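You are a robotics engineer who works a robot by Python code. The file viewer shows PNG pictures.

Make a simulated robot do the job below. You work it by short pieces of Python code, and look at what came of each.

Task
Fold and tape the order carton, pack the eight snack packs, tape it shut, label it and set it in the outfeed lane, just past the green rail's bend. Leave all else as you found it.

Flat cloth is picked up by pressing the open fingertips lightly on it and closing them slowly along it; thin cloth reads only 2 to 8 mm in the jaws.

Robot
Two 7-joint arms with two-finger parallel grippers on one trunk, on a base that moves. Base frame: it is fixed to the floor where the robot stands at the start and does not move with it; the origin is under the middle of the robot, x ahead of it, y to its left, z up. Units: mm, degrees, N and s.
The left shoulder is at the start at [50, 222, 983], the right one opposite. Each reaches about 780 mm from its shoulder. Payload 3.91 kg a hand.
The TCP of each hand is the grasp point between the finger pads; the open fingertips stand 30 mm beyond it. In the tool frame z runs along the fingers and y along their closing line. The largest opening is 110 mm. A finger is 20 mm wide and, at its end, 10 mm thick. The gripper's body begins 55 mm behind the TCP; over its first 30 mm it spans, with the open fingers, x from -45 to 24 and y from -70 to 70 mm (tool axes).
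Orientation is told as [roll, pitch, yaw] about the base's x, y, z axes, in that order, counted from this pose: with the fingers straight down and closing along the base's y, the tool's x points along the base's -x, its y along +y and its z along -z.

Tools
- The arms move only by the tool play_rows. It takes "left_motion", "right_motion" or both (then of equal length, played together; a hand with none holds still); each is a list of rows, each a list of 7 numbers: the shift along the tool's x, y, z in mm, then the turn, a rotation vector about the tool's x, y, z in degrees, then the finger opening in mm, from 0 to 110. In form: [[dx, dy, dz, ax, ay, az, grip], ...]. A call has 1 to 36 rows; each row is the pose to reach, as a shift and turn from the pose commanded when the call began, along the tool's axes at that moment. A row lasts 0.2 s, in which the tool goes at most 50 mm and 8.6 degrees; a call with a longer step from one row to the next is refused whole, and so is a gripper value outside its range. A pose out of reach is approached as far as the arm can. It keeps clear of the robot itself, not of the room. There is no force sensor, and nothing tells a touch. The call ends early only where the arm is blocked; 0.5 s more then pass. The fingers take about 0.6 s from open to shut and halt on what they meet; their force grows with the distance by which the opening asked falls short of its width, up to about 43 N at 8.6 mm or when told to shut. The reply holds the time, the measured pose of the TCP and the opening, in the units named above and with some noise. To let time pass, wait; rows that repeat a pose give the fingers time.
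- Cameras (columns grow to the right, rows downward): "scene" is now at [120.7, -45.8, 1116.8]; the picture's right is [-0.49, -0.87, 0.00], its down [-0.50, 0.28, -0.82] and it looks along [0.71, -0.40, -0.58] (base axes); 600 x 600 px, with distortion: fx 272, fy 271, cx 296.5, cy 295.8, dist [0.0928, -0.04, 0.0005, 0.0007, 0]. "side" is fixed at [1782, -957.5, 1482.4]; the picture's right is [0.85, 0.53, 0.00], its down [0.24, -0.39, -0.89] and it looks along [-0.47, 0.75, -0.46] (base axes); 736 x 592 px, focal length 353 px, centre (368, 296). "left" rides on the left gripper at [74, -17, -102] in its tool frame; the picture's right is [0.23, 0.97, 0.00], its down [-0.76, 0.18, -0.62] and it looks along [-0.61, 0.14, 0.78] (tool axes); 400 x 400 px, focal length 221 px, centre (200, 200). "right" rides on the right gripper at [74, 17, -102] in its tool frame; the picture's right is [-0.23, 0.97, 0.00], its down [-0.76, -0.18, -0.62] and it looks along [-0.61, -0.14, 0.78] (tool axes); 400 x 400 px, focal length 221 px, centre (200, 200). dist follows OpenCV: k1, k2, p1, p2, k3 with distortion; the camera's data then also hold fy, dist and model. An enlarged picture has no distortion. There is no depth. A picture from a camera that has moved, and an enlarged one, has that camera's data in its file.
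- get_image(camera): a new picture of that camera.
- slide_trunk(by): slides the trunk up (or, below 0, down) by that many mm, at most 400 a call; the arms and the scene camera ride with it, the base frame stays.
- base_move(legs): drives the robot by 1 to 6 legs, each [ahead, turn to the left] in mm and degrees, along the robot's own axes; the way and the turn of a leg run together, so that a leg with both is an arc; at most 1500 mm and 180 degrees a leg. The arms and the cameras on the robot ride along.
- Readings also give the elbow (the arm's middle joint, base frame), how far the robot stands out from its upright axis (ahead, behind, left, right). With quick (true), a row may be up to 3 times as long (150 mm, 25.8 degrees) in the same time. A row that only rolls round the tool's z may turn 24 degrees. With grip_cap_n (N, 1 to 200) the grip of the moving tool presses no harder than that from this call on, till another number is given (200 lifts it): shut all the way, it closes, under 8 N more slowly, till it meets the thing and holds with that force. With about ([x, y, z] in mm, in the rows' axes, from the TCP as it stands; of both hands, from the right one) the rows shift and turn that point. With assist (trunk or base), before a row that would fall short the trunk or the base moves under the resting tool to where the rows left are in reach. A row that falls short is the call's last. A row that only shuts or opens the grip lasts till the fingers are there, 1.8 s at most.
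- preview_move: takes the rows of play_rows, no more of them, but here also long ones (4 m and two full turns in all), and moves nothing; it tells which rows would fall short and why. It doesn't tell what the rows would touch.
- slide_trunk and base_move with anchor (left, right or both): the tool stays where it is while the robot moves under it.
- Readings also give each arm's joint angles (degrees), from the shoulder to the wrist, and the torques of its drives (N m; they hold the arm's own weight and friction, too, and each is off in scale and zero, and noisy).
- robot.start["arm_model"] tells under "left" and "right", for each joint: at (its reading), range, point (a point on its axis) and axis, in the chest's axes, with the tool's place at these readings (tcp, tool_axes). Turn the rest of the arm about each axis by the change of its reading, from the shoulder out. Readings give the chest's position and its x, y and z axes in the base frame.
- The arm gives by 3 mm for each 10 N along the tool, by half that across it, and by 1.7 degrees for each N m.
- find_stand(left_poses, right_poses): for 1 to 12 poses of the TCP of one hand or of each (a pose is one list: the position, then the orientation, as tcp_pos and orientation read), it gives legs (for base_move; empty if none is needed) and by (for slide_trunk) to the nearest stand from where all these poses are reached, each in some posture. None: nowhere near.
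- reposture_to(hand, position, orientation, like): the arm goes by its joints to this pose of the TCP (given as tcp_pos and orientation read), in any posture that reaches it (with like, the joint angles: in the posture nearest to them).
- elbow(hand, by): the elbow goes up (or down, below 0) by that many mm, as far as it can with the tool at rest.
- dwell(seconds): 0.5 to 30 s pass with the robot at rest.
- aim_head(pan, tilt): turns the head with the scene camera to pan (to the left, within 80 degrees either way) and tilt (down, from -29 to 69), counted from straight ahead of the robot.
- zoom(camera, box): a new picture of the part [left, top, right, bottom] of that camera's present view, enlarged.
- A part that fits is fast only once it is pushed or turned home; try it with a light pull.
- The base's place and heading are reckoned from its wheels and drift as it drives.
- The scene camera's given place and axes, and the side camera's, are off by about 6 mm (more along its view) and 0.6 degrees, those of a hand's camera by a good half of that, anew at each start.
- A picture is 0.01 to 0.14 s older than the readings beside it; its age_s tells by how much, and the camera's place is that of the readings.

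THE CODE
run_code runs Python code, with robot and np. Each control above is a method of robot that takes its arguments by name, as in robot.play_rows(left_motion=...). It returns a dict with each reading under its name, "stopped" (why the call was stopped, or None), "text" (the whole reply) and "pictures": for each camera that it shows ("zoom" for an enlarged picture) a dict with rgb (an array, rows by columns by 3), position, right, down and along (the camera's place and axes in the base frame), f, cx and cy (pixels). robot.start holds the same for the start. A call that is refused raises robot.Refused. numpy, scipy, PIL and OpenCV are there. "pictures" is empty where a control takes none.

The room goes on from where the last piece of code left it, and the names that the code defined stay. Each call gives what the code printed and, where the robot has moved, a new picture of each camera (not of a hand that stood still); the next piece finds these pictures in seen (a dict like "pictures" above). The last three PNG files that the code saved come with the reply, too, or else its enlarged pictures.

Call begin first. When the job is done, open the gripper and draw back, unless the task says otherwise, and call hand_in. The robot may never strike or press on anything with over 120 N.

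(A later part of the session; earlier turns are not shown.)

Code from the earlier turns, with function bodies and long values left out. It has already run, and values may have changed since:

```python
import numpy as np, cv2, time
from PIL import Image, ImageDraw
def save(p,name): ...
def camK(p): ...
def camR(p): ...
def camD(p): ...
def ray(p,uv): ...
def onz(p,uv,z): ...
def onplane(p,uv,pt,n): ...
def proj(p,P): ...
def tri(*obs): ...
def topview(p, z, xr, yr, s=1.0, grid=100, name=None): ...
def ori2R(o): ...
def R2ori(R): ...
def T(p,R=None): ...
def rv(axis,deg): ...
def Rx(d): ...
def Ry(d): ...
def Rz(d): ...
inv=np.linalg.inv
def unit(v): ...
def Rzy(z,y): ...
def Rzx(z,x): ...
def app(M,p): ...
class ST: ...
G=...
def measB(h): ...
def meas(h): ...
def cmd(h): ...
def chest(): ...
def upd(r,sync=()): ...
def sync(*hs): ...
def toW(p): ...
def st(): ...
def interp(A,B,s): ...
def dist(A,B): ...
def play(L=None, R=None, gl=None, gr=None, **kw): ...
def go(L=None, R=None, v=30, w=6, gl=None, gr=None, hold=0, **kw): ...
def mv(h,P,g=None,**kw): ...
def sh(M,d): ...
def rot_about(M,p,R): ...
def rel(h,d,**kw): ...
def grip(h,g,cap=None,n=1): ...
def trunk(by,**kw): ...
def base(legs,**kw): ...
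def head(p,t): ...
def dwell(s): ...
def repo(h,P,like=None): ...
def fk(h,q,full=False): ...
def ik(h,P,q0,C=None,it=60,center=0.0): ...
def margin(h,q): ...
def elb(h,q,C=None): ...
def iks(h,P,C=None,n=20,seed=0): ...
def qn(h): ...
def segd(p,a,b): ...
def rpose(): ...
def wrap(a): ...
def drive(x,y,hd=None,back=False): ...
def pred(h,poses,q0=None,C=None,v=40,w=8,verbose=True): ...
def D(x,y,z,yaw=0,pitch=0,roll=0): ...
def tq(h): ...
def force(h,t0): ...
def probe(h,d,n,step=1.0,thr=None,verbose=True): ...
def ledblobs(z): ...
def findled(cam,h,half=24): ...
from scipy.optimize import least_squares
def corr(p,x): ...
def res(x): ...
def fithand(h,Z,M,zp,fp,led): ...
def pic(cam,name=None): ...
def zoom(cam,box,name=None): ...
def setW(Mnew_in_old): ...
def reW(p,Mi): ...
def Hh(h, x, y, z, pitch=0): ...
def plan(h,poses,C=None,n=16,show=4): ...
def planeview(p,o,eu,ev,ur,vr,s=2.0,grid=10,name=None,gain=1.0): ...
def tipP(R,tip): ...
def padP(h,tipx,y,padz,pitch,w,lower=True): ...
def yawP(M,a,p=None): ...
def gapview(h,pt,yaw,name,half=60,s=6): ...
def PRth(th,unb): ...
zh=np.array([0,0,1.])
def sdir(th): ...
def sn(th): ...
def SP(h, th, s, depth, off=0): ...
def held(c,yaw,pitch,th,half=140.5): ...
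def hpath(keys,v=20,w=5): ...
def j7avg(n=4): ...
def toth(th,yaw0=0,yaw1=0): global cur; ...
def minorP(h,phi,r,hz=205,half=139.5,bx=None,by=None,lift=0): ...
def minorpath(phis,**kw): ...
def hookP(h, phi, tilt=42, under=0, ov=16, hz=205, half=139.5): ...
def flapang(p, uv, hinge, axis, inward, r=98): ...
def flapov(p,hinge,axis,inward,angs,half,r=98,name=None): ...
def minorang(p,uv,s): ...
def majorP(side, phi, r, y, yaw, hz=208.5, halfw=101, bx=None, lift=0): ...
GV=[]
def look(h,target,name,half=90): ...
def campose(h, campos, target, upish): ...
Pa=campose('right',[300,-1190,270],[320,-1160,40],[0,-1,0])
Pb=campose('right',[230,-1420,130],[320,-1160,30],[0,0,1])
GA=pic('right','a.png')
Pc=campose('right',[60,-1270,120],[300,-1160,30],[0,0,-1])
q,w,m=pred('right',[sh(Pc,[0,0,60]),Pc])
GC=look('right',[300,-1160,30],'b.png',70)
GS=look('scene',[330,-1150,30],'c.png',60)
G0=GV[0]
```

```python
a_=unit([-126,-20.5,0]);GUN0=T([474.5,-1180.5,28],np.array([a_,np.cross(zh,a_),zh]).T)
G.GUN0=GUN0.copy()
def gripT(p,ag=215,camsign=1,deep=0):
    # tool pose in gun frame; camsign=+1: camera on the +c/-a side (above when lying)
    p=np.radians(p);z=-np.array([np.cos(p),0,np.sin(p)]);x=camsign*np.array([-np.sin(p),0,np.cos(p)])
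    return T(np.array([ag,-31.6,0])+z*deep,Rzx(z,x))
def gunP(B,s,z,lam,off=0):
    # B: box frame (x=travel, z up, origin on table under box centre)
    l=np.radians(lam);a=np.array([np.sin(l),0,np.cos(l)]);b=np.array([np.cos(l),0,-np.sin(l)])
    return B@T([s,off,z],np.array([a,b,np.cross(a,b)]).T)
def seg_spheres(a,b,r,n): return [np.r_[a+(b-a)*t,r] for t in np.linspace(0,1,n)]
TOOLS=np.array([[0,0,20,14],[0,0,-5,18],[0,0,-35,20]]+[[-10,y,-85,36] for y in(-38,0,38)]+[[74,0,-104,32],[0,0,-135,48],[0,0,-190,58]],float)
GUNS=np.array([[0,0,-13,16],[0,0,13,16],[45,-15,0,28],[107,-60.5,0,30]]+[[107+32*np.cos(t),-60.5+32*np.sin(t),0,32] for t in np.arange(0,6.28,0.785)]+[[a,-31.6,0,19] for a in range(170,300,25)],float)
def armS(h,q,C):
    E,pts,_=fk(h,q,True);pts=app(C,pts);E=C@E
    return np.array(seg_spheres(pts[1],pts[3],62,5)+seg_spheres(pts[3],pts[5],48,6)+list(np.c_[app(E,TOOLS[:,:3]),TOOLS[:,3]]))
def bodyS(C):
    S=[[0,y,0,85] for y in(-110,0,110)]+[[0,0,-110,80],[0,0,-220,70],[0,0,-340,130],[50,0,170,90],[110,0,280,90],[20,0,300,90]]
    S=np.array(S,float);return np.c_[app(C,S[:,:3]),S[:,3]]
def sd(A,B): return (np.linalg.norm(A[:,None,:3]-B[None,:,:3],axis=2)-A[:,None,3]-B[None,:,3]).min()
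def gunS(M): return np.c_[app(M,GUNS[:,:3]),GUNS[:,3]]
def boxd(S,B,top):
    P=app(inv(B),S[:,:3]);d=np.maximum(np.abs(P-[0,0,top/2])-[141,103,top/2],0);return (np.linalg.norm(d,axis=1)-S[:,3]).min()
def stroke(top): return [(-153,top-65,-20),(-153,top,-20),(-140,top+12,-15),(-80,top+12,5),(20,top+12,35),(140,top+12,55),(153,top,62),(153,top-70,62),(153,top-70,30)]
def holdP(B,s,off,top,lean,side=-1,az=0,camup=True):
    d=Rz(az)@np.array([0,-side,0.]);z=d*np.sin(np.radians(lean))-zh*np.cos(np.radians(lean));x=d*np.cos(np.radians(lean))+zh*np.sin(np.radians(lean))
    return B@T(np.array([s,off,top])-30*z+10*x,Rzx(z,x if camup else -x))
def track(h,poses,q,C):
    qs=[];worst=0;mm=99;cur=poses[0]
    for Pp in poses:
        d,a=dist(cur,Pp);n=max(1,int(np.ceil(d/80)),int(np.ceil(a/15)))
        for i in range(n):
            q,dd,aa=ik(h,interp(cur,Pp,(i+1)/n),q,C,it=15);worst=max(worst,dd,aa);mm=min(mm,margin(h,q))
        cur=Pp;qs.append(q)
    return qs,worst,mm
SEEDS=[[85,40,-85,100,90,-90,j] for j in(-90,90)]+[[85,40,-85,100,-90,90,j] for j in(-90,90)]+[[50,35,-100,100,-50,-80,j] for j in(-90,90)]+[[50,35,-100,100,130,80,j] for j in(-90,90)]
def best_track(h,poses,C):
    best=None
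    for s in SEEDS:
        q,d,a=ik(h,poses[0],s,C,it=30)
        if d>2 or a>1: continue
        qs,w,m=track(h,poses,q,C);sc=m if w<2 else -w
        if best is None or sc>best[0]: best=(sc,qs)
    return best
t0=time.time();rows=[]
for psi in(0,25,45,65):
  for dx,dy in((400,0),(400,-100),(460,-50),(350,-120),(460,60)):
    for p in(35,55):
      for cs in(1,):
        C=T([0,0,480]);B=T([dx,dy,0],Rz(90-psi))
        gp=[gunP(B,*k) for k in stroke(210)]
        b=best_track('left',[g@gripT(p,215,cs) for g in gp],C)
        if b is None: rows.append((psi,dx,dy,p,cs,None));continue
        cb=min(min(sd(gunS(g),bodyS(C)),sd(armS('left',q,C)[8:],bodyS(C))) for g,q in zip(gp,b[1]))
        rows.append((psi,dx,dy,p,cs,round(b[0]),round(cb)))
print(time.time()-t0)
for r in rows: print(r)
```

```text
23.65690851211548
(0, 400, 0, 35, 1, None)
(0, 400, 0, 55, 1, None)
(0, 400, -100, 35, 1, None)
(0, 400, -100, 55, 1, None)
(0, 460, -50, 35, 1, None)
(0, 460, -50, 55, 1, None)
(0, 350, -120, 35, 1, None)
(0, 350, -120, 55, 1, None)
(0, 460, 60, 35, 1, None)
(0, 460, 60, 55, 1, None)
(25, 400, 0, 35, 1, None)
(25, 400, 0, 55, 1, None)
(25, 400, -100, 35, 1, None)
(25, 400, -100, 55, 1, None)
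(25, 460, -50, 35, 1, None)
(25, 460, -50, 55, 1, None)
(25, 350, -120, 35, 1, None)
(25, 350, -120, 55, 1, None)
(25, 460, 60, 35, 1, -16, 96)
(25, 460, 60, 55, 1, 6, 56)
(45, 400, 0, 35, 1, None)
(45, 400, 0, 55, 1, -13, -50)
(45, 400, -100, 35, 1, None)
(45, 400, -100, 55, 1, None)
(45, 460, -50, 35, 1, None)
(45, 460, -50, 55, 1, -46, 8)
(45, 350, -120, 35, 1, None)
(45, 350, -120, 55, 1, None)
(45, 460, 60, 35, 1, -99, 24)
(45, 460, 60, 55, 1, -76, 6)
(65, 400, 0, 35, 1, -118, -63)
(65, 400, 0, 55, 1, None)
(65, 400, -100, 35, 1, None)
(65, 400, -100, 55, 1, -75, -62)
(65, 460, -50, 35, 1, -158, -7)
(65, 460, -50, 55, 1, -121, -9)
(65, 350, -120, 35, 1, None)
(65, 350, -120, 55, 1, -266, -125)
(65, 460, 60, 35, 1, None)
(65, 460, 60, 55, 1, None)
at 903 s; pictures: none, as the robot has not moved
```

```python
C=T([0,0,480]);SH=np.array([50,222,480.]);cands=[]
for psi in(-15,0,15,30,45):
  for p in(35,50,65,80):
    ok=[]
    for dx in range(340,620,30):
      for dy in range(-100,420,40):
        B=T([dx,dy,0],Rz(90-psi));gp=[gunP(B,*k) for k in stroke(210)];tp=[g@gripT(p,205,1) for g in gp]
        dd=[np.linalg.norm(app(t,[0,0,-190])-SH) for t in tp]
        if max(dd)>555 or min(dd)<250: continue
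        cb=min(min(sd(gunS(g),bodyS(C)),sd(np.c_[app(t,TOOLS[:,:3]),TOOLS[:,3]],bodyS(C))) for g,t in zip(gp,tp))
        if cb>40: ok.append((dx,dy))
    print(psi,p,len(ok),ok[:: max(1,len(ok)//8)])
```

```text
-15 35 17 [(370, 260), (400, 220), (400, 300), (430, 220), (430, 300), (460, 220), (460, 300), (490, 260), (520, 260)]
-15 50 22 [(430, 260), (430, 340), (460, 260), (460, 340), (490, 180), (490, 260), (490, 340), (520, 220), (520, 300), (550, 260), (580, 260)]
-15 65 25 [(460, 300), (490, 220), (490, 340), (520, 180), (520, 300), (550, 220), (550, 340), (580, 300), (610, 300)]
-15 80 28 [(460, 300), (490, 260), (490, 380), (520, 220), (520, 340), (550, 220), (550, 340), (580, 260), (580, 380), (610, 340)]
0 35 18 [(370, 180), (400, 100), (400, 180), (430, 60), (430, 140), (430, 220), (460, 140), (490, 100), (490, 180)]
0 50 20 [(430, 140), (430, 220), (460, 100), (460, 180), (490, 60), (490, 140), (490, 220), (520, 140), (550, 100), (550, 180)]
0 65 23 [(460, 180), (490, 60), (490, 140), (490, 220), (520, 60), (520, 140), (520, 220), (550, 100), (550, 180), (580, 100), (580, 180), (610, 180)]
0 80 30 [(490, 20), (490, 140), (490, 260), (520, 100), (520, 220), (550, 60), (550, 180), (580, 100), (580, 220), (610, 140)]
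15 35 17 [(370, -20), (370, 60), (370, 140), (400, 20), (400, 100), (430, -20), (430, 60), (460, 20), (490, 20)]
15 50 24 [(400, -60), (400, 60), (430, -20), (430, 100), (460, 20), (460, 140), (490, 60), (520, 20)]
15 65 25 [(430, -60), (430, 60), (460, -20), (460, 100), (490, -20), (490, 100), (520, 20), (550, -20), (580, 20)]
15 80 31 [(400, -100), (460, -20), (460, 100), (490, 20), (490, 140), (520, -20), (520, 100), (550, -20), (550, 100), (580, 20), (610, 20)]
30 35 7 [(340, -100), (370, -100), (370, -60), (400, -100), (400, -60), (400, -20), (430, -100)]
30 50 8 [(370, -100), (400, -100), (400, -60), (430, -100), (430, -60), (430, -20), (460, -100), (460, -60)]
30 65 7 [(430, -100), (460, -100), (460, -60), (460, -20), (490, -100), (490, -60), (490, -20)]
30 80 12 [(430, -100), (460, -100), (460, -60), (490, -100), (490, -60), (490, -20), (490, 20), (490, 60), (520, -100), (520, -60), (520, -20), (550, -100)]
45 35 0 []
45 50 0 []
45 65 0 []
45 80 0 []
at 903 s; pictures: none, as the robot has not moved
```

```python
t0=time.time();res_=[]
for psi,dx,dy in[(0,460,140),(0,520,120),(15,460,40),(15,520,20),(30,460,-70),(30,500,-70)]:
  for p in(50,65,80):
    for cs in(1,-1):
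        B=T([dx,dy,0],Rz(90-psi));gp=[gunP(B,*k) for k in stroke(210)]
        b=best_track('left',[g@gripT(p,205,cs) for g in gp],C)
        if b is None: continue
        cb=min(min(sd(gunS(g),bodyS(C)),sd(armS('left',q,C)[8:],bodyS(C))) for g,q in zip(gp,b[1]))
        bb=min(boxd(armS('left',q,C),B,210) for q in b[1])
        res_.append((psi,dx,dy,p,cs,b,cb));print(psi,dx,dy,p,cs,'margin',round(b[0]),'body',round(cb),'box',round(bb),b[1][0].round(0),b[1][-2].round(0))
print(time.time()-t0)
```

```text
0 460 140 50 1 margin 9 body 140 box 124 [  90.  -14.  -97.   84.   42. -104.   85.] [ 15.  26.  45.  84.  78. -91.   1.]
0 460 140 50 -1 margin 7 body 140 box 124 [ 101.  -16. -107.   84. -125.   96.   93.] [  91.   89. -122.   84.   13.   41.  -50.]
0 460 140 65 1 margin 3 body 134 box 64 [  48.  -15.  -71.   91.  -26. -106.   48.] [  35.    3.   73.   94.   48. -104.  -12.]
0 460 140 65 -1 margin 4 body 116 box 129 [ 104.  -18. -116.   91. -134.   95.  103.] [ 104.   93. -138.   94.   43.   29.  -80.]
0 460 140 80 1 margin 2 body 133 box 54 [  51.   -9.  -81.   94.  -32. -100.   56.] [-32.  62.  15. 102.  30.  10.  93.]
0 460 140 80 -1 margin 2 body 133 box 119 [  98.  -18. -119.   94.   26. -102.  -75.] [ 102.   92. -142.  102.  -93.  -35.   56.]
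0 520 120 50 1 margin 4 body 191 box 114 [ 79. -18. -85.  66.  24. -99.  68.] [  39.   12.   59.   76.   47. -104.  -10.]
0 520 120 50 -1 margin 5 body 191 box 124 [  87.  -18.  -94.   66. -143.   96.   74.] [  35.   14.   54.   76. -126.  100.   -7.]
0 520 120 65 1 margin 7 body 183 box 98 [ 66. -15. -80.  74.  -4. -98.  62.] [ 16.  18.  40.  87.  72. -71.   2.]
0 520 120 65 -1 margin -7 body 161 box 129 [  98.  -20. -114.   74. -139.   87.   93.] [ 106.   78. -145.   87. -117.  -32.   89.]
0 520 120 80 1 margin 10 body 189 box 65 [ 60. -12. -83.  79. -22. -91.  64.] [-8. 63. -6. 95. 49.  6. 75.]
0 520 120 80 -1 margin 10 body 190 box 99 [  60.  -12.  -83.   79.  -22.  -91. -116.] [  -7.   64.   -7.   95.   53.    7. -108.]
15 460 40 65 1 margin 0 body 91 box 81 [  66.  -22.  -90.   88.   -1. -105.   66.] [ 16.  22.  23.  86.  82. -68.   1.]
15 460 40 65 -1 margin -39 body 91 box 92 [  78.  -23.  -98.   88.   14. -103. -102.] [  13.   19.   26.   87.   78.  -70. -172.]
15 460 40 80 1 margin 2 body 81 box 65 [ 51. -18. -89.  91. -29. -95.  57.] [ 33. -11.  59.  94.  50. -86. -16.]
15 460 40 80 -1 margin 2 body 81 box 119 [  76.  -21. -105.   91.   -1. -101.  -98.] [  87.   72. -126.   94.  -93.  -34.   61.]
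15 520 20 80 1 margin 2 body 142 box 65 [ 72. -21. -99.  78.  -6. -89.  76.] [ 24.  51. -29.  83. -40.  12. 156.]
15 520 20 80 -1 margin 2 body 142 box 119 [  72.  -21.  -99.   78.   -6.  -89. -104.] [  86.   60. -125.   83.  -90.  -33.   65.]
24.654125213623047
at 903 s; pictures: none, as the robot has not moved
```

```python
t0=time.time()
def dense(keys,n=3):
    out=[keys[0]]
    for a,b in zip(keys[:-1],keys[1:]): out+=[tuple(np.array(a)+(np.array(b)-np.array(a))*(i+1)/n) for i in range(n)]
    return out
def evalstand(psi,dx,dy,p,cs,top=210,zc=480,ag=205):
    C=T([0,0,zc]);B=T([dx,dy,0],Rz(90-psi));ks=stroke(top);gp=[gunP(B,*k) for k in ks]
    b=best_track('left',[g@gripT(p,ag,cs) for g in gp],C)
    if b is None: print(psi,dx,dy,p,cs,'none');return
    LS=[np.vstack([armS('left',q,C),gunS(g)]) for g,q in zip(gp,b[1])]
    print(psi,dx,dy,p,cs,'margin',round(b[0]),b[1][0].round(0),b[1][4].round(0),b[1][-2].round(0))
    for nm,s,off,idx in(('h1',-70,-3,[0,1,2]),('h2',-70,75,[2,3,4,5,6,7,8])):
        out=[]
        for lean in(55,70):
            for az in(0,25,50):
                Hp=holdP(B,s,off,top,lean,side=1,az=az)
                for sd_ in SEEDS[0:8:1]:
                    q,d,a=ik('right',Hp,sd_,C,it=25)
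                    if d<2 and a<1 and margin('right',q)>5:
                        RS=armS('right',q,C);out.append((round(min(sd(RS[3:],LS[i][3:]) for i in idx)),lean,az,q.round(0)))
        out.sort(key=lambda o:-o[0]);print('   ',nm,out[:2])
for args in[(0,460,180,50,1),(0,440,200,35,1),(-10,480,260,50,1),(-10,450,260,40,1),(0,520,180,65,1)]: evalstand(*args)
print(time.time()-t0)
```

```text
0 460 180 50 1 margin 10 [  91.   -6.  -98.   94.   43. -105.   88.] [ 24.  30.  17. 126.  57. -96.  36.] [ 19.  30.  47.  73.  78. -94.  -4.]
    h1 [(38, 70, 0, array([ 36.,  -6., -78.,  92., 145.,  90.,  76.])), (34, 55, 0, array([ 27., -14., -61.,  93., 149.,  90.,  56.]))]
    h2 [(39, 70, 0, array([  30.,   -6.,  -86.,  101.,  -41., -101., -104.])), (39, 70, 0, array([  40.,   -6.,  -94.,  101.,  -31., -107.,  -95.]))]
0 440 200 35 1 margin 13 [  99.   -5.  -99.   93.   65. -101.   89.] [ 22.  61.   8. 118.  87. -82.  41.] [ 15.  56.  17.  56. 111. -91. -12.]
    h1 [(38, 55, 0, array([ 27., -16., -64.,  92., 148.,  92.,  59.])), (38, 70, 0, array([ 40.,  -9., -85.,  90., -31., -96., -99.]))]
    h2 [(39, 70, 0, array([  27.,  -10.,  -87.,   98.,  -45., -101., -105.])), (39, 70, 0, array([  34.,  -10.,  -92.,   98.,  -37., -106.,  -99.]))]
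-10 480 260 50 1 margin 9 [  87.    5.  -93.   91.   37. -105.   81.] [ 22.  33.  27. 122.  54. -96.  33.] [ 19.  34.  57.  68.  74. -95.  -6.]
    h1 [(38, 70, 0, array([ 50., -14., -87.,  76., -20., -79., -96.])), (38, 70, 0, array([ 37., -16., -73.,  76., 146.,  73.,  72.]))]
    h2 [(39, 70, 0, array([ 42., -11., -89.,  90., -28., -90., -99.])), (39, 70, 0, array([  64.,  -15., -108.,   90.,   -4.,  -97.,  -77.]))]
-10 450 260 40 1 margin 12 [  96.    4.  -99.   92.   57. -103.   88.] [  9.  57.  26. 120.  78. -84.  43.] [  3.  49.  43.  62. 100. -90.  -7.]
    h1 [(38, 70, 0, array([ 47., -14., -88.,  80., -23., -83., -97.])), (38, 70, 0, array([ 35., -15., -77.,  80., 145.,  78.,  72.]))]
    h2 [(39, 70, 0, array([  38.,  -12.,  -91.,   93.,  -31.,  -94., -101.])), (39, 70, 0, array([  58.,  -15., -106.,   93.,  -10., -101.,  -82.]))]
0 520 180 65 1 margin 10 [  61.   -5.  -75.   89.   -9. -100.   56.] [ 22.  36.   5. 122.  44. -70.  43.] [ 13.  35.  31.  74.  91. -62.  -3.]
    h1 [(-23, 70, 25, array([ 58.,  11., -91.,  96., -11., -61., -97.])), (-29, 70, 25, array([  69.,   10., -104.,   96.,   -7.,  -63.,  -84.]))]
    h2 [(21, 70, 50, array([  59.,   25.,  -94.,  110.,   -8.,  -39., -106.])), (21, 70, 50, array([  5.,  -3., -34., 110.,  20., -49., 161.]))]
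13.2314293384552
at 903 s; pictures: none, as the robot has not moved
```

```python
sync()
mv('right',[sh(cmd('right'),[-30,0,100]),D(130,-1050,350,0)],g=0)
mv('left',D(130,-560,360,0))
base([[-170,0]])
drive(-440,-1270,0)
x,y,hd=rpose();base([[-245-x,0]]);print(rpose());head(10,52);st()
```

```text
robot [ -428.3 -1263.2     1.5] [451.0, 293.0, 522.0, 522.0]
(np.float64(-243.93576537605873), np.float64(-1265.5618194736785), np.float64(1.5309962723849562))
left pos [  150.8 -1023.7   361.7] z [-0.01  0.   -1.  ] y [-0.03  1.    0.  ] w 0.0 err [0.2 0.1 0.2] aerr [0. 0. 0.] q [  92.   56.  -79.  113.   97. -102.   59.]
right pos [  168.5 -1512.9   350.7] z [-0. -0. -1.] y [-0.03  1.   -0.  ] w 0.0 err [ 0.2 -0.1  0.3] aerr [0. 0. 0.] q [-43. 128.  42. 112. 113. -74.  45.]
chest [ -241.1 -1260.    480.3] hd 1.4 t 926.2
at 926 s; pictures: scene, right, left, side
```

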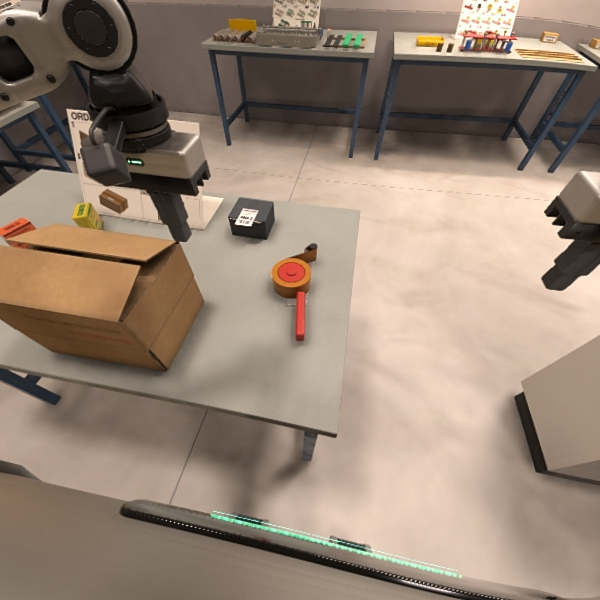

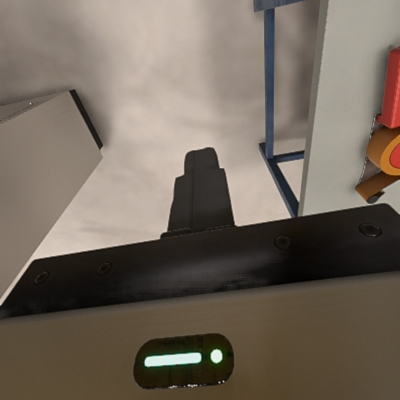

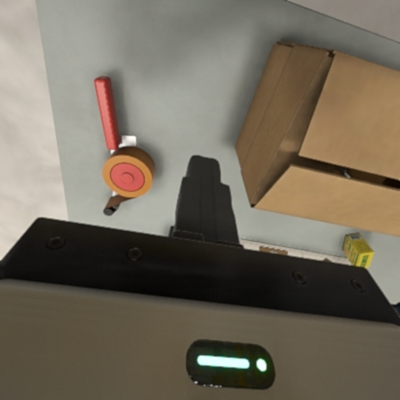

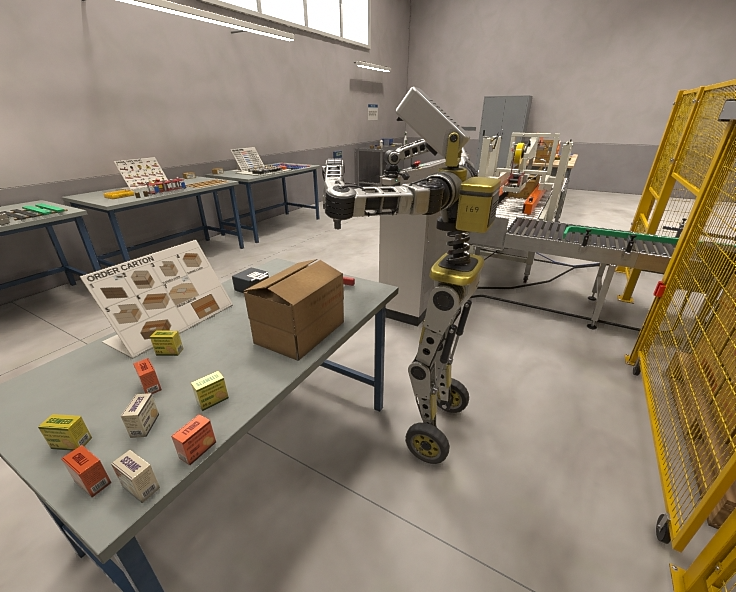

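```python
from scipy.ndimage import map_coordinates,gaussian_filter1d
def sampleP(p,P):
    uv=proj(p,P.reshape(-1,3)).reshape(P.shape[:-1]+(2,));g=p['rgb'].astype(float)
    H,Wd=g.shape[:2];ok=(uv[...,0]>1)&(uv[...,0]<Wd-2)&(uv[...,1]>1)&(uv[...,1]<H-2)&((P-p['position'])@p['along']>50)
    v=np.stack([map_coordinates(g[...,k],[uv[...,1]-0.5,uv[...,0]-0.5],order=1) for k in range(3)],-1);return v,ok
def tabcol(v):
    s=v.sum(-1)+1e-6;return (np.abs((v[...,0]-v[...,1])/s-0.012)<0.016)&(np.abs((v[...,1]-v[...,2])/s-0.03)<0.02)&(s>300)
def reloc(p,rng=35,apply=True,show=None,edges=('f','r','l')):
    E=[];ts=np.arange(-rng,rng,0.5)
    for e in edges:
        if e=='f': pts=[np.array([0,y,0.]) for y in np.arange(-1280,-10,15)];n=np.array([1.,0,0])
        if e=='r': pts=[np.array([x,-1300,0.]) for x in np.arange(20,740,15)];n=np.array([0,1.,0])
        if e=='l': pts=[np.array([x,0,0.]) for x in np.arange(20,740,15)];n=np.array([0,-1.,0])
        for c in pts:
            v,ok=sampleP(p,c+ts[:,None]*n)
            if not ok.all(): continue
            g=gaussian_filter1d(v,1.5,axis=0,order=1);m=g.sum(1) if e=='f' else np.abs(g).sum(1)
            if e=='f':
                tc=tabcol(np.roll(v,-8,0));m=m*tc
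            i=np.argmax(m[6:-10])+6
            if m[i]<6 or not tabcol(v[min(i+9,len(ts)-1)]): continue
            E.append((c+ts[i]*n,n,c@n))
    if len(E)<10: print('reloc: few points',len(E));return
    def rs_(x): return np.r_[[(Rz(x[2])@(q-[0,-780,0])+[x[0],x[1]-780,0])@n-d for q,n,d in E],x[:2]/200]
    s=least_squares(rs_,np.zeros(3),loss='cauchy',f_scale=1.5);x=s.x
    inl=np.abs(s.fun[:-2])<2.5;ny=sum(1 for (q,n,d),i in zip(E,inl) if i and n[1]!=0)
    print('reloc',x.round(2),'inl',inl.sum(),'/',len(E),'y-edge',ny,'rms %.2f'%np.std(s.fun[:-2][inl]))
    if ny<5: x[1]=0
    M=T([x[0],x[1]-780,0],Rz(x[2]))@T([0,780,0])
    if apply: G.W=G.W@inv(M)
    return M
p=pic('scene');v,ok=sampleP(p,np.array([[100,-1050,0.],[50,-1250,0],[600,-1250,0]]));print(v,tabcol(v))
reloc(p);p=pic('scene');reloc(p);print(rpose())
Z=look('scene',[330,-1170,30],None,70)
topview(Z,44,(140,500),(-1320,-1060),2.6,grid=20,name='a.png');topview(pic('scene'),0,(-50,800),(-1350,-600),1,grid=50,name='b.png');pass
```

```text
[[159.78 148.65 132.78]
 [179.24 166.24 150.24]
 [195.92 182.51 164.73]] [ True  True  True]
reloc [-8.81  1.48 -0.09] inl 47 / 50 y-edge 9 rms 0.77
reloc [ 0.14 -0.22 -0.03] inl 49 / 51 y-edge 12 rms 0.77
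(np.float64(-248.80993634136485), np.float64(-1262.9534617940558), np.float64(1.1134695059510213))
at 926 s; pictures: a.png, b.png
```

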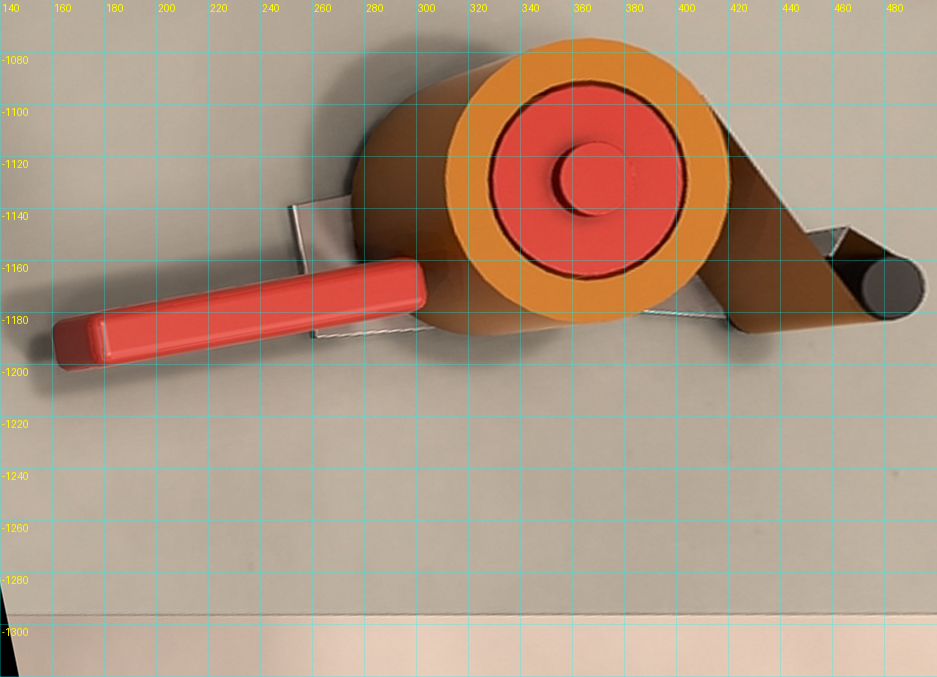

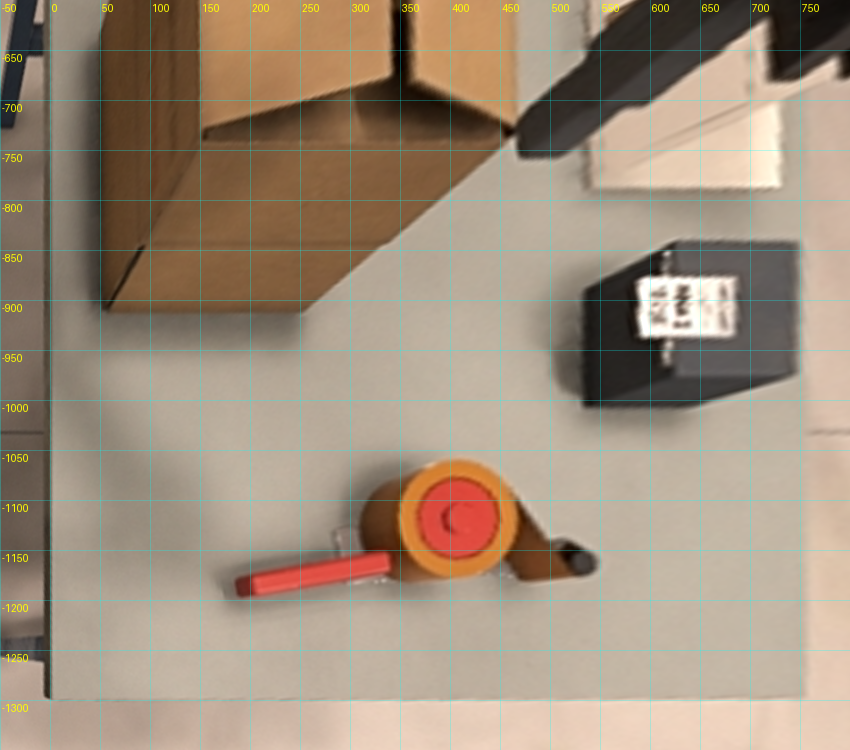

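```python
G.GUN0=T([474,-1171.5,28],Rz(189.9))
Cn=chest()
for cs in(1,-1):
    TG=gripT(48,205,cs,-10);Pg=G.GUN0@TG
    # taping start, in a frame that rides with the robot
    Bq=Cn@T([450,190,-Cn[2,3]],Rz(90));Ps=gunP(Bq,-153,145+100,-20)@TG;Pm=gunP(Bq,0,330,10)@TG
    lift=sh(Pg,[0,0,330])
    print(cs,Pg[:3,3],dist(lift,Pm))
    for sg in(1,-1):
        # roll about the tool axis in the chosen sense
        mid=interp(T(lift[:3,3],lift[:3,:3]@Rz(90*sg)),T(Pm[:3,3],Pm[:3,:3]@Rz(-90*sg)),0.5)
        plan('left',[Pg,lift,mid,Pm,Ps]+[gunP(Bq,*k)@TG for k in stroke(210)],sh(Cn,[0,0,0]),n=10,show=1)
```

```text
1 [  260.03 -1176.77    35.43] (np.float64(229.17904576422933), np.float64(179.02515437393114))
left start [  30.   13.  -62.   76.   -8.  -65. -107.] elb [ -50. -984.  231.] end [ 162.  116. -147.  111.  -92.   58. -163.] err 75 margin 0
left start [  30.   13.  -62.   76.   -8.  -65. -107.] elb [ -50. -984.  231.] end [  23.   21.   42.  111.   53. -107.   -0.] err 0 margin 5
-1 [  260.03 -1176.77    35.43] (np.float64(229.17904576422933), np.float64(179.02515437393114))
left start [ 18.   3. -40.  77. -20. -62.  56.] elb [  -98. -1030.   202.] end [ -61.   78.   60.  111.  102.  -38. -165.] err 84 margin 0
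left start [  67.   12. -120.   76. -158.   61.  -66.] elb [  60. -984.  355.] end [  30.   15.   47.  111. -136.  114.   -7.] err 0 margin 0
at 926 s; pictures: none, as the robot has not moved
```

```python
TG=gripT(48,205,1,-10);Pg=G.GUN0@TG;Bbox=T([148,-772,0],Rz(90))
def clr(h,B=None,top=245): return round(boxd(armS(h,qn(h),chest()),Bbox if B is None else B,top))
sync();Ppre=sh(Pg,-Pg[:3,2]*70)
seq=[D(190,-1120,330,-80),D(220,-1170,280,-170),sh(Ppre,[0,0,110]),Ppre]
pred('left',seq)
for P_ in seq[:3]:
    mv('left',P_,g=56);print(clr('left'),qn('left'),G.r['left_elbow'])
mv('left',Ppre,v=20);print(clr('left'));st()
p=pic('left');topview(p,44,(140,400),(-1240,-1100),3,grid=20,name='a.png');pass
```

```text
left [  86.   35.  -77.  100.   88. -101.  -16.] err 0.0 minmargin 14 elb [  46. -876.  466.]
left [  78.   23.  -75.   89.   79.  -99. -108.] err 0.0 minmargin 14 elb [  68. -929.  427.]
left [ 56.  24. -81. 110.  17. -94. -93.] err 0.0 minmargin 14 elb [  25. -926.  326.]
left [ 45.  22. -84.  95.   5. -80. -90.] err 0.0 minmargin 14 elb [  -7. -939.  280.]
169 [ 87.7  35.4 -80.4 100.5  89.7 -98.5 -16.5] [1149.1, -59.7, 1235.4]
152 [  85.5   24.7  -85.7   89.2   85.8  -92.4 -107.1] [1125.2, -9.1, 1219.0]
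106 [  77.2   23.7 -104.3  110.3   30.2  -85.7  -74. ] [1130.4, -2.3, 1168.7]
57
left pos [  213.3 -1184.4    87.3] z [ 0.66  0.12 -0.74] y [ 0.17 -0.98  0.  ] w 56.3 err [-0.6  0.4 -0.2] aerr [-0.1 -0.   0.1] q [  66.   19. -112.   95.   19.  -75.  -69.]
right pos [  158.3 -1511.9   350.7] z [-0. -0. -1.] y [-0.03  1.   -0.  ] w 0.0 err [0. 0. 0.] aerr [0. 0. 0.] q [-43. 128.  42. 112. 113. -74.  45.]
chest [ -251.6 -1259.8   480.3] hd 1.3 t 936.9
at 937 s; pictures: scene, left, side, a.png
```

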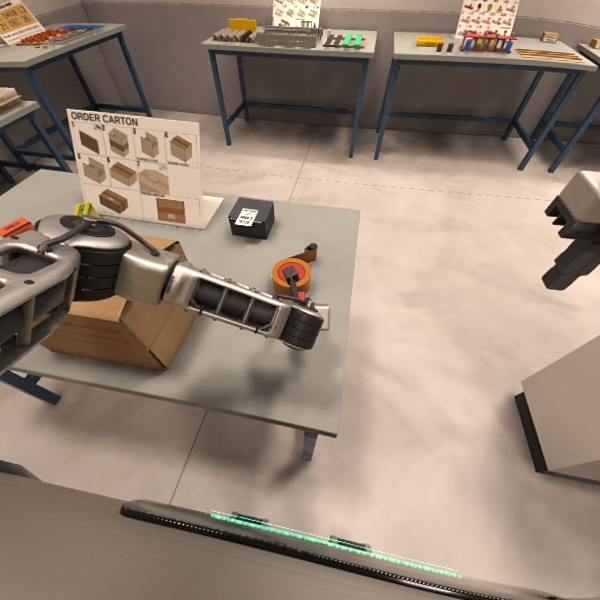

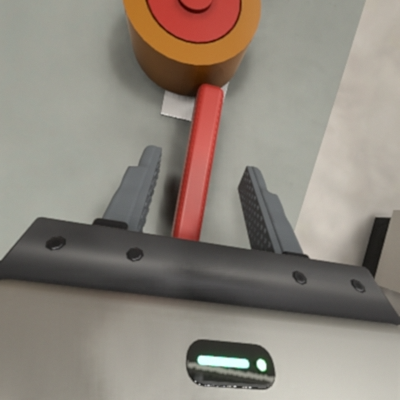

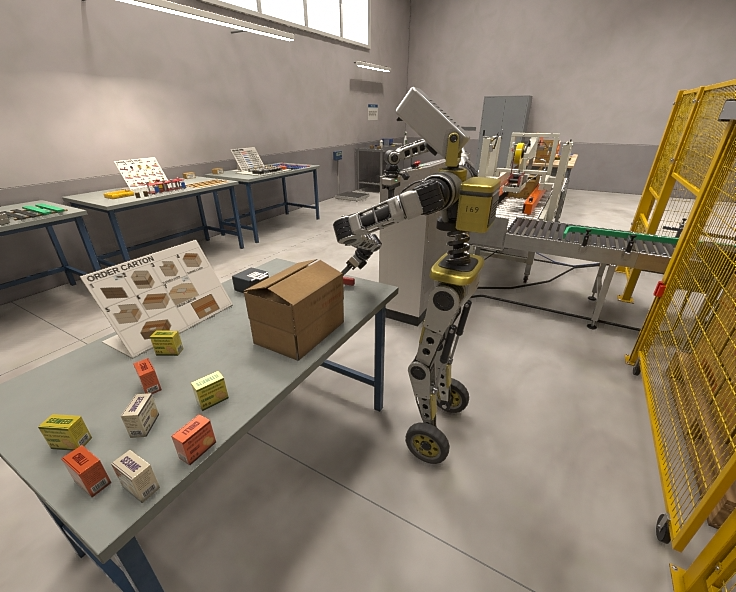

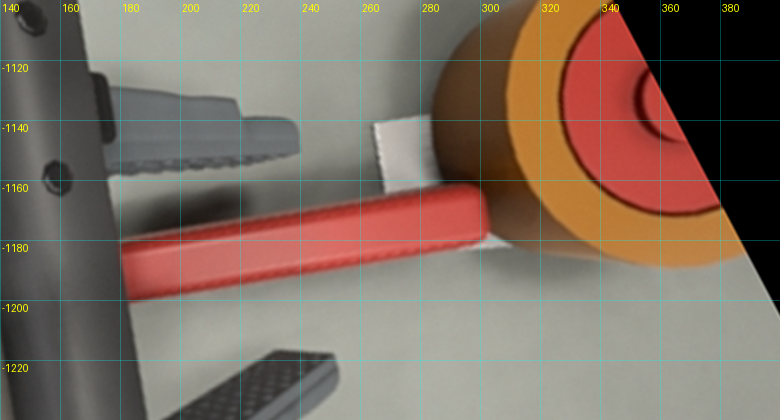

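```python
G.GUN0=T([474,-1172.5,28],Rz(189.5));Pg=G.GUN0@TG
mv('left',Pg,v=10);print(clr('left'));st()
print(grip('left',0,cap=200));grip('left',0)
G.TG=inv(G.GUN0)@meas('left');tl=tq('left')
pa=pic('left','a.png')
mv('left',sh(Pg,[0,0,60]),v=8);st();print(force('left',tl))
pb=pic('left','b.png')
```

```text
47
left pos [  259.6 -1175.2    35.4] z [ 0.66  0.11 -0.74] y [ 0.17 -0.99  0.  ] w 56.3 err [-0.4  1.1 -0. ] aerr [-0.1  0.1  0. ] q [  62.   15. -112.   77.   18.  -62.  -72.]
right pos [  158.4 -1511.9   350.6] z [-0. -0. -1.] y [-0.03  1.   -0.  ] w 0.0 err [ 0.1  0.  -0.1] aerr [0. 0. 0.] q [-43. 128.  42. 112. 113. -74.  45.]
chest [ -251.5 -1259.8   480.3] hd 1.3 t 938.8
21.6
left pos [  258.7 -1174.9    95.8] z [ 0.66  0.11 -0.75] y [ 0.16 -0.99  0.  ] w 21.7 err [-1.3  1.4  0.4] aerr [-0.2  0.3 -0. ] q [  69.   19. -110.   88.   23.  -69.  -74.]
right pos [  158.4 -1512.2   351.6] z [-0. -0. -1.] y [-0.03  1.   -0.  ] w 0.0 err [ 0.1 -0.3  0.9] aerr [0. 0. 0.] q [-43. 128.  42. 112. 113. -74.  45.]
chest [ -249.6 -1258.6   481.7] hd 1.3 t 941.7
[-0.48  1.03  6.66]
at 942 s; pictures: scene, left, side, a.png, b.png
```

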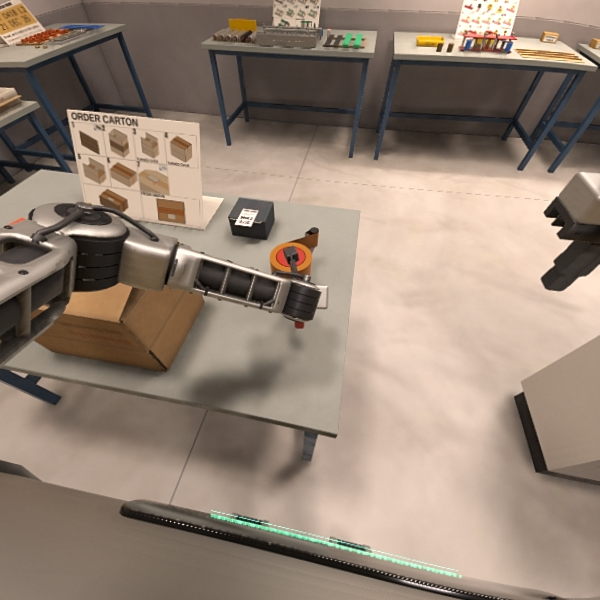

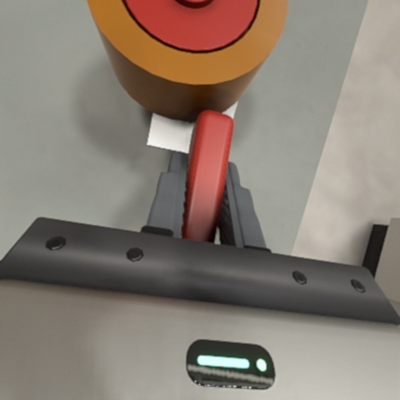

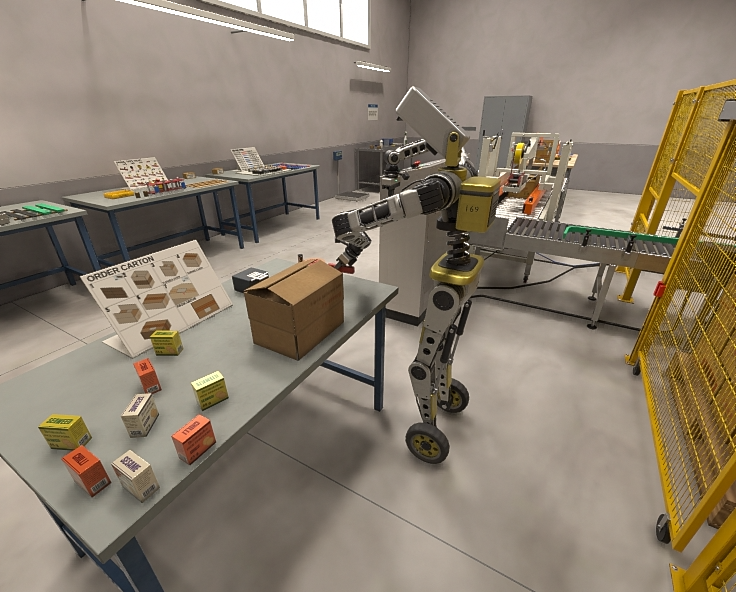

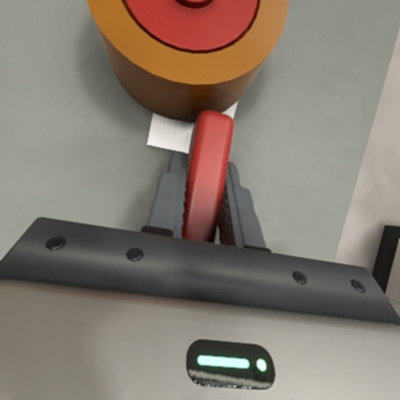

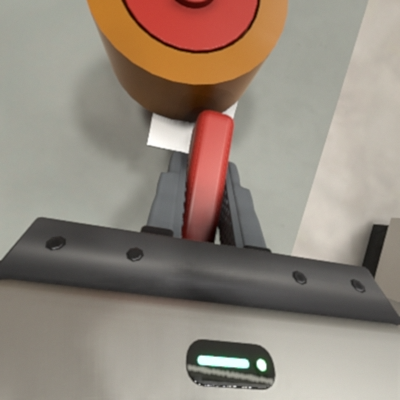

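```python
sync();Cn=chest();TG=G.TG
Bq=Cn@T([450,190,-Cn[2,3]],Rz(90));Pm=gunP(Bq,-20,335,10)@TG;lift=sh(cmd('left'),[0,0,290])
sg=-1;mid=interp(T(lift[:3,3],lift[:3,:3]@Rz(90*sg)),T(Pm[:3,3],Pm[:3,:3]@Rz(-90*sg)),0.5)
q,w,m=pred('left',[lift,mid,Pm])
for s_ in np.linspace(0,1,5):
    print(round(boxd(gunS(interp(lift,mid,s_)@inv(TG)),Bbox,245)),round(boxd(gunS(interp(mid,Pm,s_)@inv(TG)),Bbox,245)),end=' | ')
if w<2: mv('left',[lift,mid,Pm],v=25,w=5)
st()
```

```text
left [104.  26. -97. 108.  60. -86. -88.] err 0.0 minmargin 29 elb [  62. -917.  545.]
left [104.  41. -80. 119.  64. -91.  -7.] err 0.0 minmargin 24 elb [  23. -851.  541.]
left [105.  52. -64. 122.  75. -94.  72.] err 0.0 minmargin 21 elb [ -21. -808.  541.]
218 140 | 183 102 | 159 94 | 141 122 | 140 172 | left pos [  186.6 -1076.    547.1] z [ 0.75 -0.1  -0.66] y [-0.02  0.99 -0.17] w 21.7 err [-2.3 -1.9 -2.2] aerr [ 0.2 -0.3  0. ] q [  93.   46.  -50.  123.   69. -103.   70.]
right pos [  158.3 -1512.2   351.6] z [-0. -0. -1.] y [-0.03  1.   -0.  ] w 0.0 err [-0.1 -0.   0. ] aerr [0. 0. 0.] q [-43. 128.  42. 112. 113. -74.  45.]
chest [ -250.  -1259.7   479.8] hd 1.3 t 952.6
at 953 s; pictures: scene, left, side
```

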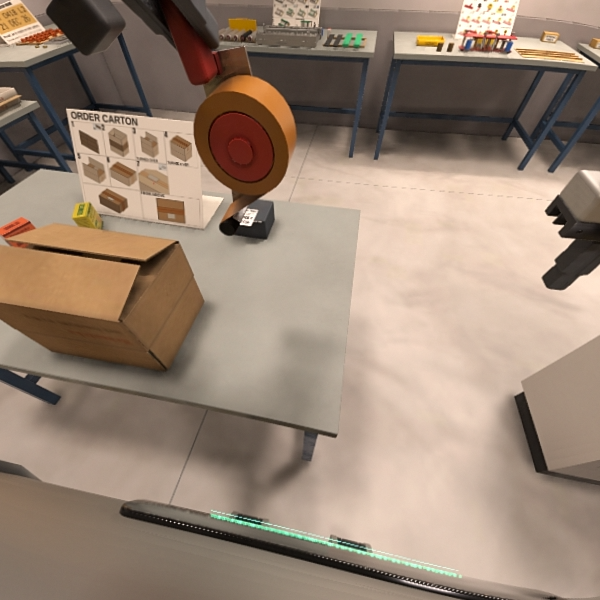

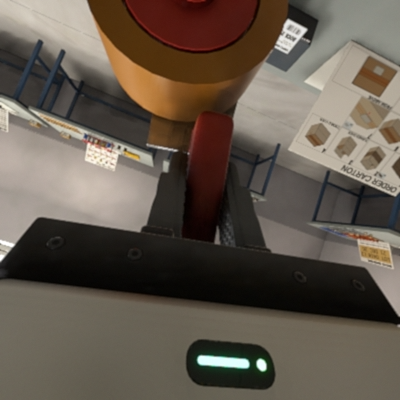

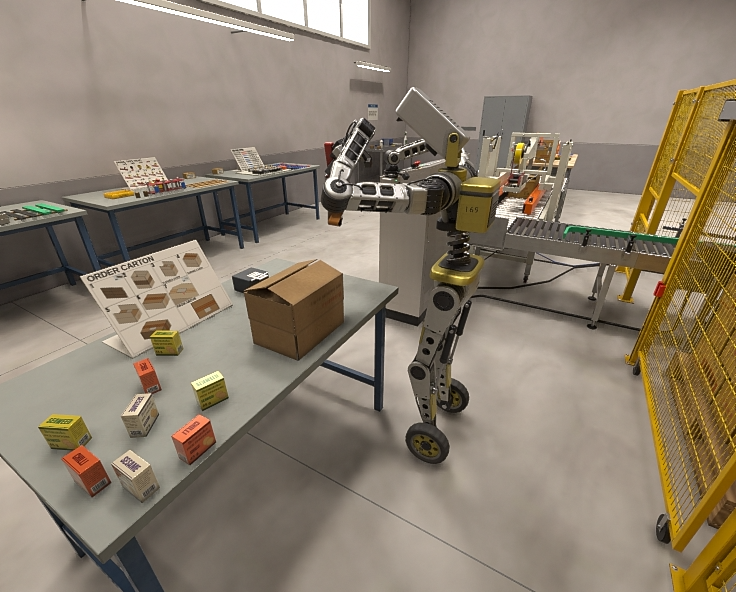

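```python
Hp=holdP(Bq,-70,0,210,58,side=1,az=15);print(Hp[:3,3]-Cn[:3,3],Hp[:3,2])
Hp=holdP(Bq,-70,0,210,58,side=1,az=-15);print(Hp[:3,3]-Cn[:3,3],Hp[:3,2])
for q in iks('right',Hp,n=14): print(q.round(0),margin('right',q),elb('right',q)-Cn[:3,3])
Hp=holdP(Bq,-70,0,210,58,side=1,az=15)
Hpark=sh(Hp,[-20,-230,120])
for q in iks('right',Hpark,n=14): print('park',q.round(0),margin('right',q),pred('right',[Hp],q,verbose=False))
```

```text
[ 427.76  124.34 -247.55] [ 0.81  0.24 -0.53]
[ 427.53  134.77 -247.55] [ 0.82 -0.2  -0.53]
[  34.  -20.  -70.   80.  -33. -103. -105.] 2.975591626296797 [ 212.1   -99.13 -223.33]
[  86.  -22. -115.   80. -139.   99.  125.] 0.8762825241745809 [319.04 -87.36 -31.34]
[ 27. -23. -63.  80. 137.  98.  69.] 0.0 [ 180.87  -86.62 -235.7 ]
at 953 s; pictures: none, as the robot has not moved
```

```python
for q in iks('right',Hp,n=14): print(q.round(0),margin('right',q),elb('right',q)-Cn[:3,3])
for d in([60,-200,90],[80,-300,100]):
    Hpark=sh(Hp,d)
    for q in iks('right',Hpark,n=14): print(d,q.round(0),margin('right',q),pred('right',[Hp],q,verbose=False))
```

```text
[ 65.   2. -97. 102.   6. -87. -90.] 24.551316826114014 [ 324.22 -204.41 -128.19]
[  43.    0.  -77.  102.  -11.  -86. -113.] 23.420781310416416 [ 259.12 -200.34 -217.91]
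[ 12. -15. -51. 102. 147.  73.  34.] 8.365069105495817 [ 123.17 -130.33 -277.3 ]
[  89.   -6. -117.  102. -157.   80.  115.] 7.418323406340676 [ 347.54 -168.51  -18.22]
[60, -200, 90] [ 88.  42. -99. 126.  23. -68. -94.] 17.97084975023236 (array([  72.79,    0.2 , -103.58,  102.06,   11.83,  -85.62,  -81.97]), np.float64(0.010986809450773374), np.float64(19.567072214929652))
[60, -200, 90] [  63.   41.  -73.  126.   20.  -75. -113.] 17.966703934923572 (array([  54.28,    1.99,  -87.41,  102.07,   -2.08,  -87.28, -101.11]), np.float64(0.010956315284121505), np.float64(19.56290700806821))
[60, -200, 90] [  88.   42. -100.  126. -157.   68.   86.] 7.492402619580275 (array([  84.65,   -3.8 , -113.78,  102.07, -159.42,   82.  ,  110.48]), np.float64(0.014586828126302681), np.float64(4.57541773214956))
[60, -200, 90] [  70.   42.  -80.  126. -159.   73.   72.] 5.3803602385491445 (array([  82.69,   -2.98, -112.11,  102.07, -160.85,   82.74,  108.41]), np.float64(0.019674776963074795), np.float64(3.1502020927114813))
[60, -200, 90] [ 13. -21. -10. 126. -10. -84. 166.] 1.7961156567334733 (array([-10.31, -23.  , -34.92, 105.06, -40.97, -55.01, 172.  ]), np.float64(83.72497567083649), np.float64(0.0))
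[80, -300, 100] [  90.   62. -100.  126.   29.  -52. -107.] 18.078391161645868 (array([  71.21,    0.56, -102.21,  102.06,   10.65,  -85.95,  -83.61]), np.float64(0.01319612078889596), np.float64(16.864534067082545))
[80, -300, 100] [  57.   59.  -62.  126.   31.  -60. -124.] 18.07334266194647 (array([  48.3 ,    1.45,  -82.17,  102.07,   -6.58,  -86.81, -107.29]), np.float64(0.01072575106693703), np.float64(16.859575214919104))
[80, -300, 100] [  38.   50.  -39.  126. -150.   67.   42.] 14.308299186074976 (array([  79.07,   -1.62, -109.01,  102.07, -163.51,   83.96,  104.59]), np.float64(0.019166936850741344), np.float64(0.4911854654446586))
[80, -300, 100] [  78.   62.  -86.  126. -150.   54.   67.] 14.201578039202957 (array([  79.08,   -1.62, -109.02,  102.07, -163.5 ,   83.96,  104.61]), np.float64(0.019095132797089017), np.float64(0.5004842098692848))
[80, -300, 100] [ 21. -15.   9. 126.   6. -92. 156.] 8.300594952183552 (array([-10.31, -23.  , -34.92, 105.06, -40.97, -55.01, 172.  ]), np.float64(83.7249756708591), np.float64(0.0))
at 953 s; pictures: none, as the robot has not moved
```

```python
Hpark=sh(Hp,[80,-300,110])
repo('right',Hpark,like=[57,59,-62,126,31,-60,-124]);st()
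```

```text
left pos [  186.5 -1076.    547.2] z [ 0.75 -0.09 -0.65] y [-0.03  0.99 -0.17] w 21.7 err [-2.4 -1.9 -2.1] aerr [ 0.3 -0.5  0.2] q [  94.   47.  -50.  123.   70. -103.   70.]
right pos [  257.2 -1435.4   344.6] z [ 0.81  0.24 -0.53] y [ 0.28 -0.96 -0.  ] w 0.0 err [0. 0. 0.] aerr [0. 0. 0.] q [  58.   60.  -61.  126.   33.  -61. -125.]
chest [ -250.1 -1259.7   479.7] hd 1.3 t 957.3
at 957 s; pictures: scene, right, side
```

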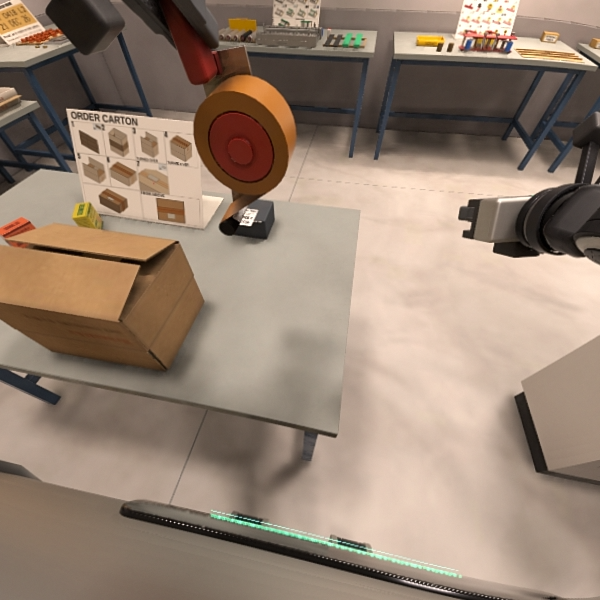

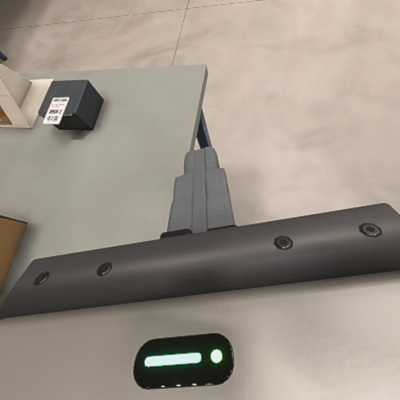

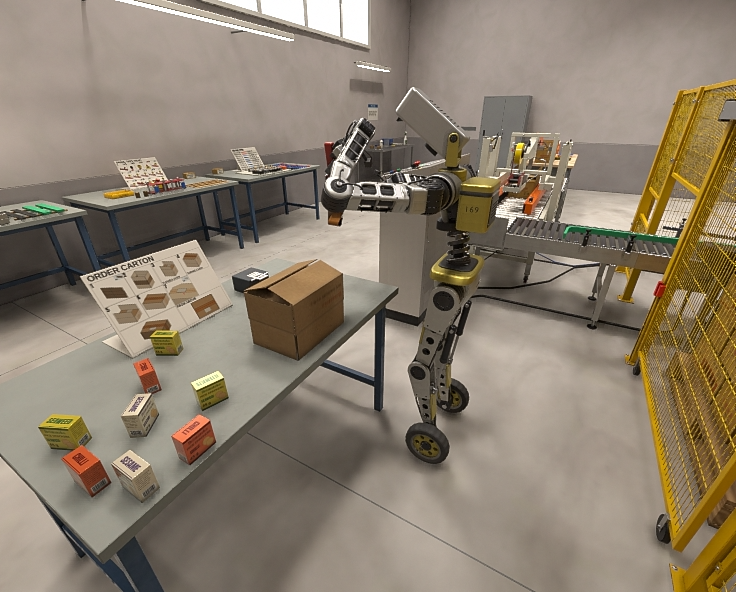

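```python
base([[-200,0]]);drive(-450,-965,0)
x,y,hd=rpose();base([[-300-x,0]]);head(15,45)
reloc(pic('scene'));print(rpose());st()
Z=look('scene',[148,-772,200],'a.png',130)
topview(Z,208,(20,280),(-940,-600),2.7,grid=50,name='b.png')
def overlay(p,pts,name,col=(0,255,255)):
    im=Image.fromarray(p['rgb']);d=ImageDraw.Draw(im)
    for line in pts:
        uv=np.atleast_2d(proj(p,np.array(line)))
        if len(uv)==1: d.ellipse([uv[0,0]-2,uv[0,1]-2,uv[0,0]+2,uv[0,1]+2],outline=col)
        else: d.line([tuple(u) for u in uv],fill=col,width=1)
    im.save(name)
def gunM(): return meas('left')@inv(G.TG)
def gunlines(M):
    t=np.linspace(0,2*np.pi,30);circ=lambda a,b,c,r: app(M,np.c_[a+r*np.cos(t),b+r*np.sin(t),np.full(30,c)])
    return [circ(0,0,25,12),circ(107.2,-60.5,24,54),app(M,[[11.4,-26.2,24],[19,-16,24]])]
M=gunM();Zg=look('scene',app(M,[55,-30,24]),None,70);overlay(Zg,gunlines(M),'c.png')
```

```text
robot [-447.5 -964.    -0.2] [537.0, 293.0, 499.0, 537.0]
reloc [-7.11  3.72  0.4 ] inl 77 / 84 y-edge 23 rms 0.50
(np.float64(-302.2087064126415), np.float64(-961.218358709501), np.float64(0.2114269638059874))
left pos [ 138.  -790.3  547.2] z [ 0.75 -0.11 -0.65] y [-0.01  0.99 -0.17] w 21.7 err [0.1 0.2 0.3] aerr [-0.1 -0.   0. ] q [  94.   47.  -50.  123.   70. -103.   70.]
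right pos [  202.9 -1149.    345.3] z [ 0.82  0.22 -0.53] y [ 0.26 -0.96 -0.  ] w 0.0 err [0.1 0.  0.2] aerr [0. 0. 0.] q [  58.   60.  -61.  126.   33.  -61. -125.]
chest [-303.7 -963.5  480.2] hd 0.3 t 971.6
at 972 s; pictures: scene, right, left, side, a.png, b.png, c.png
```

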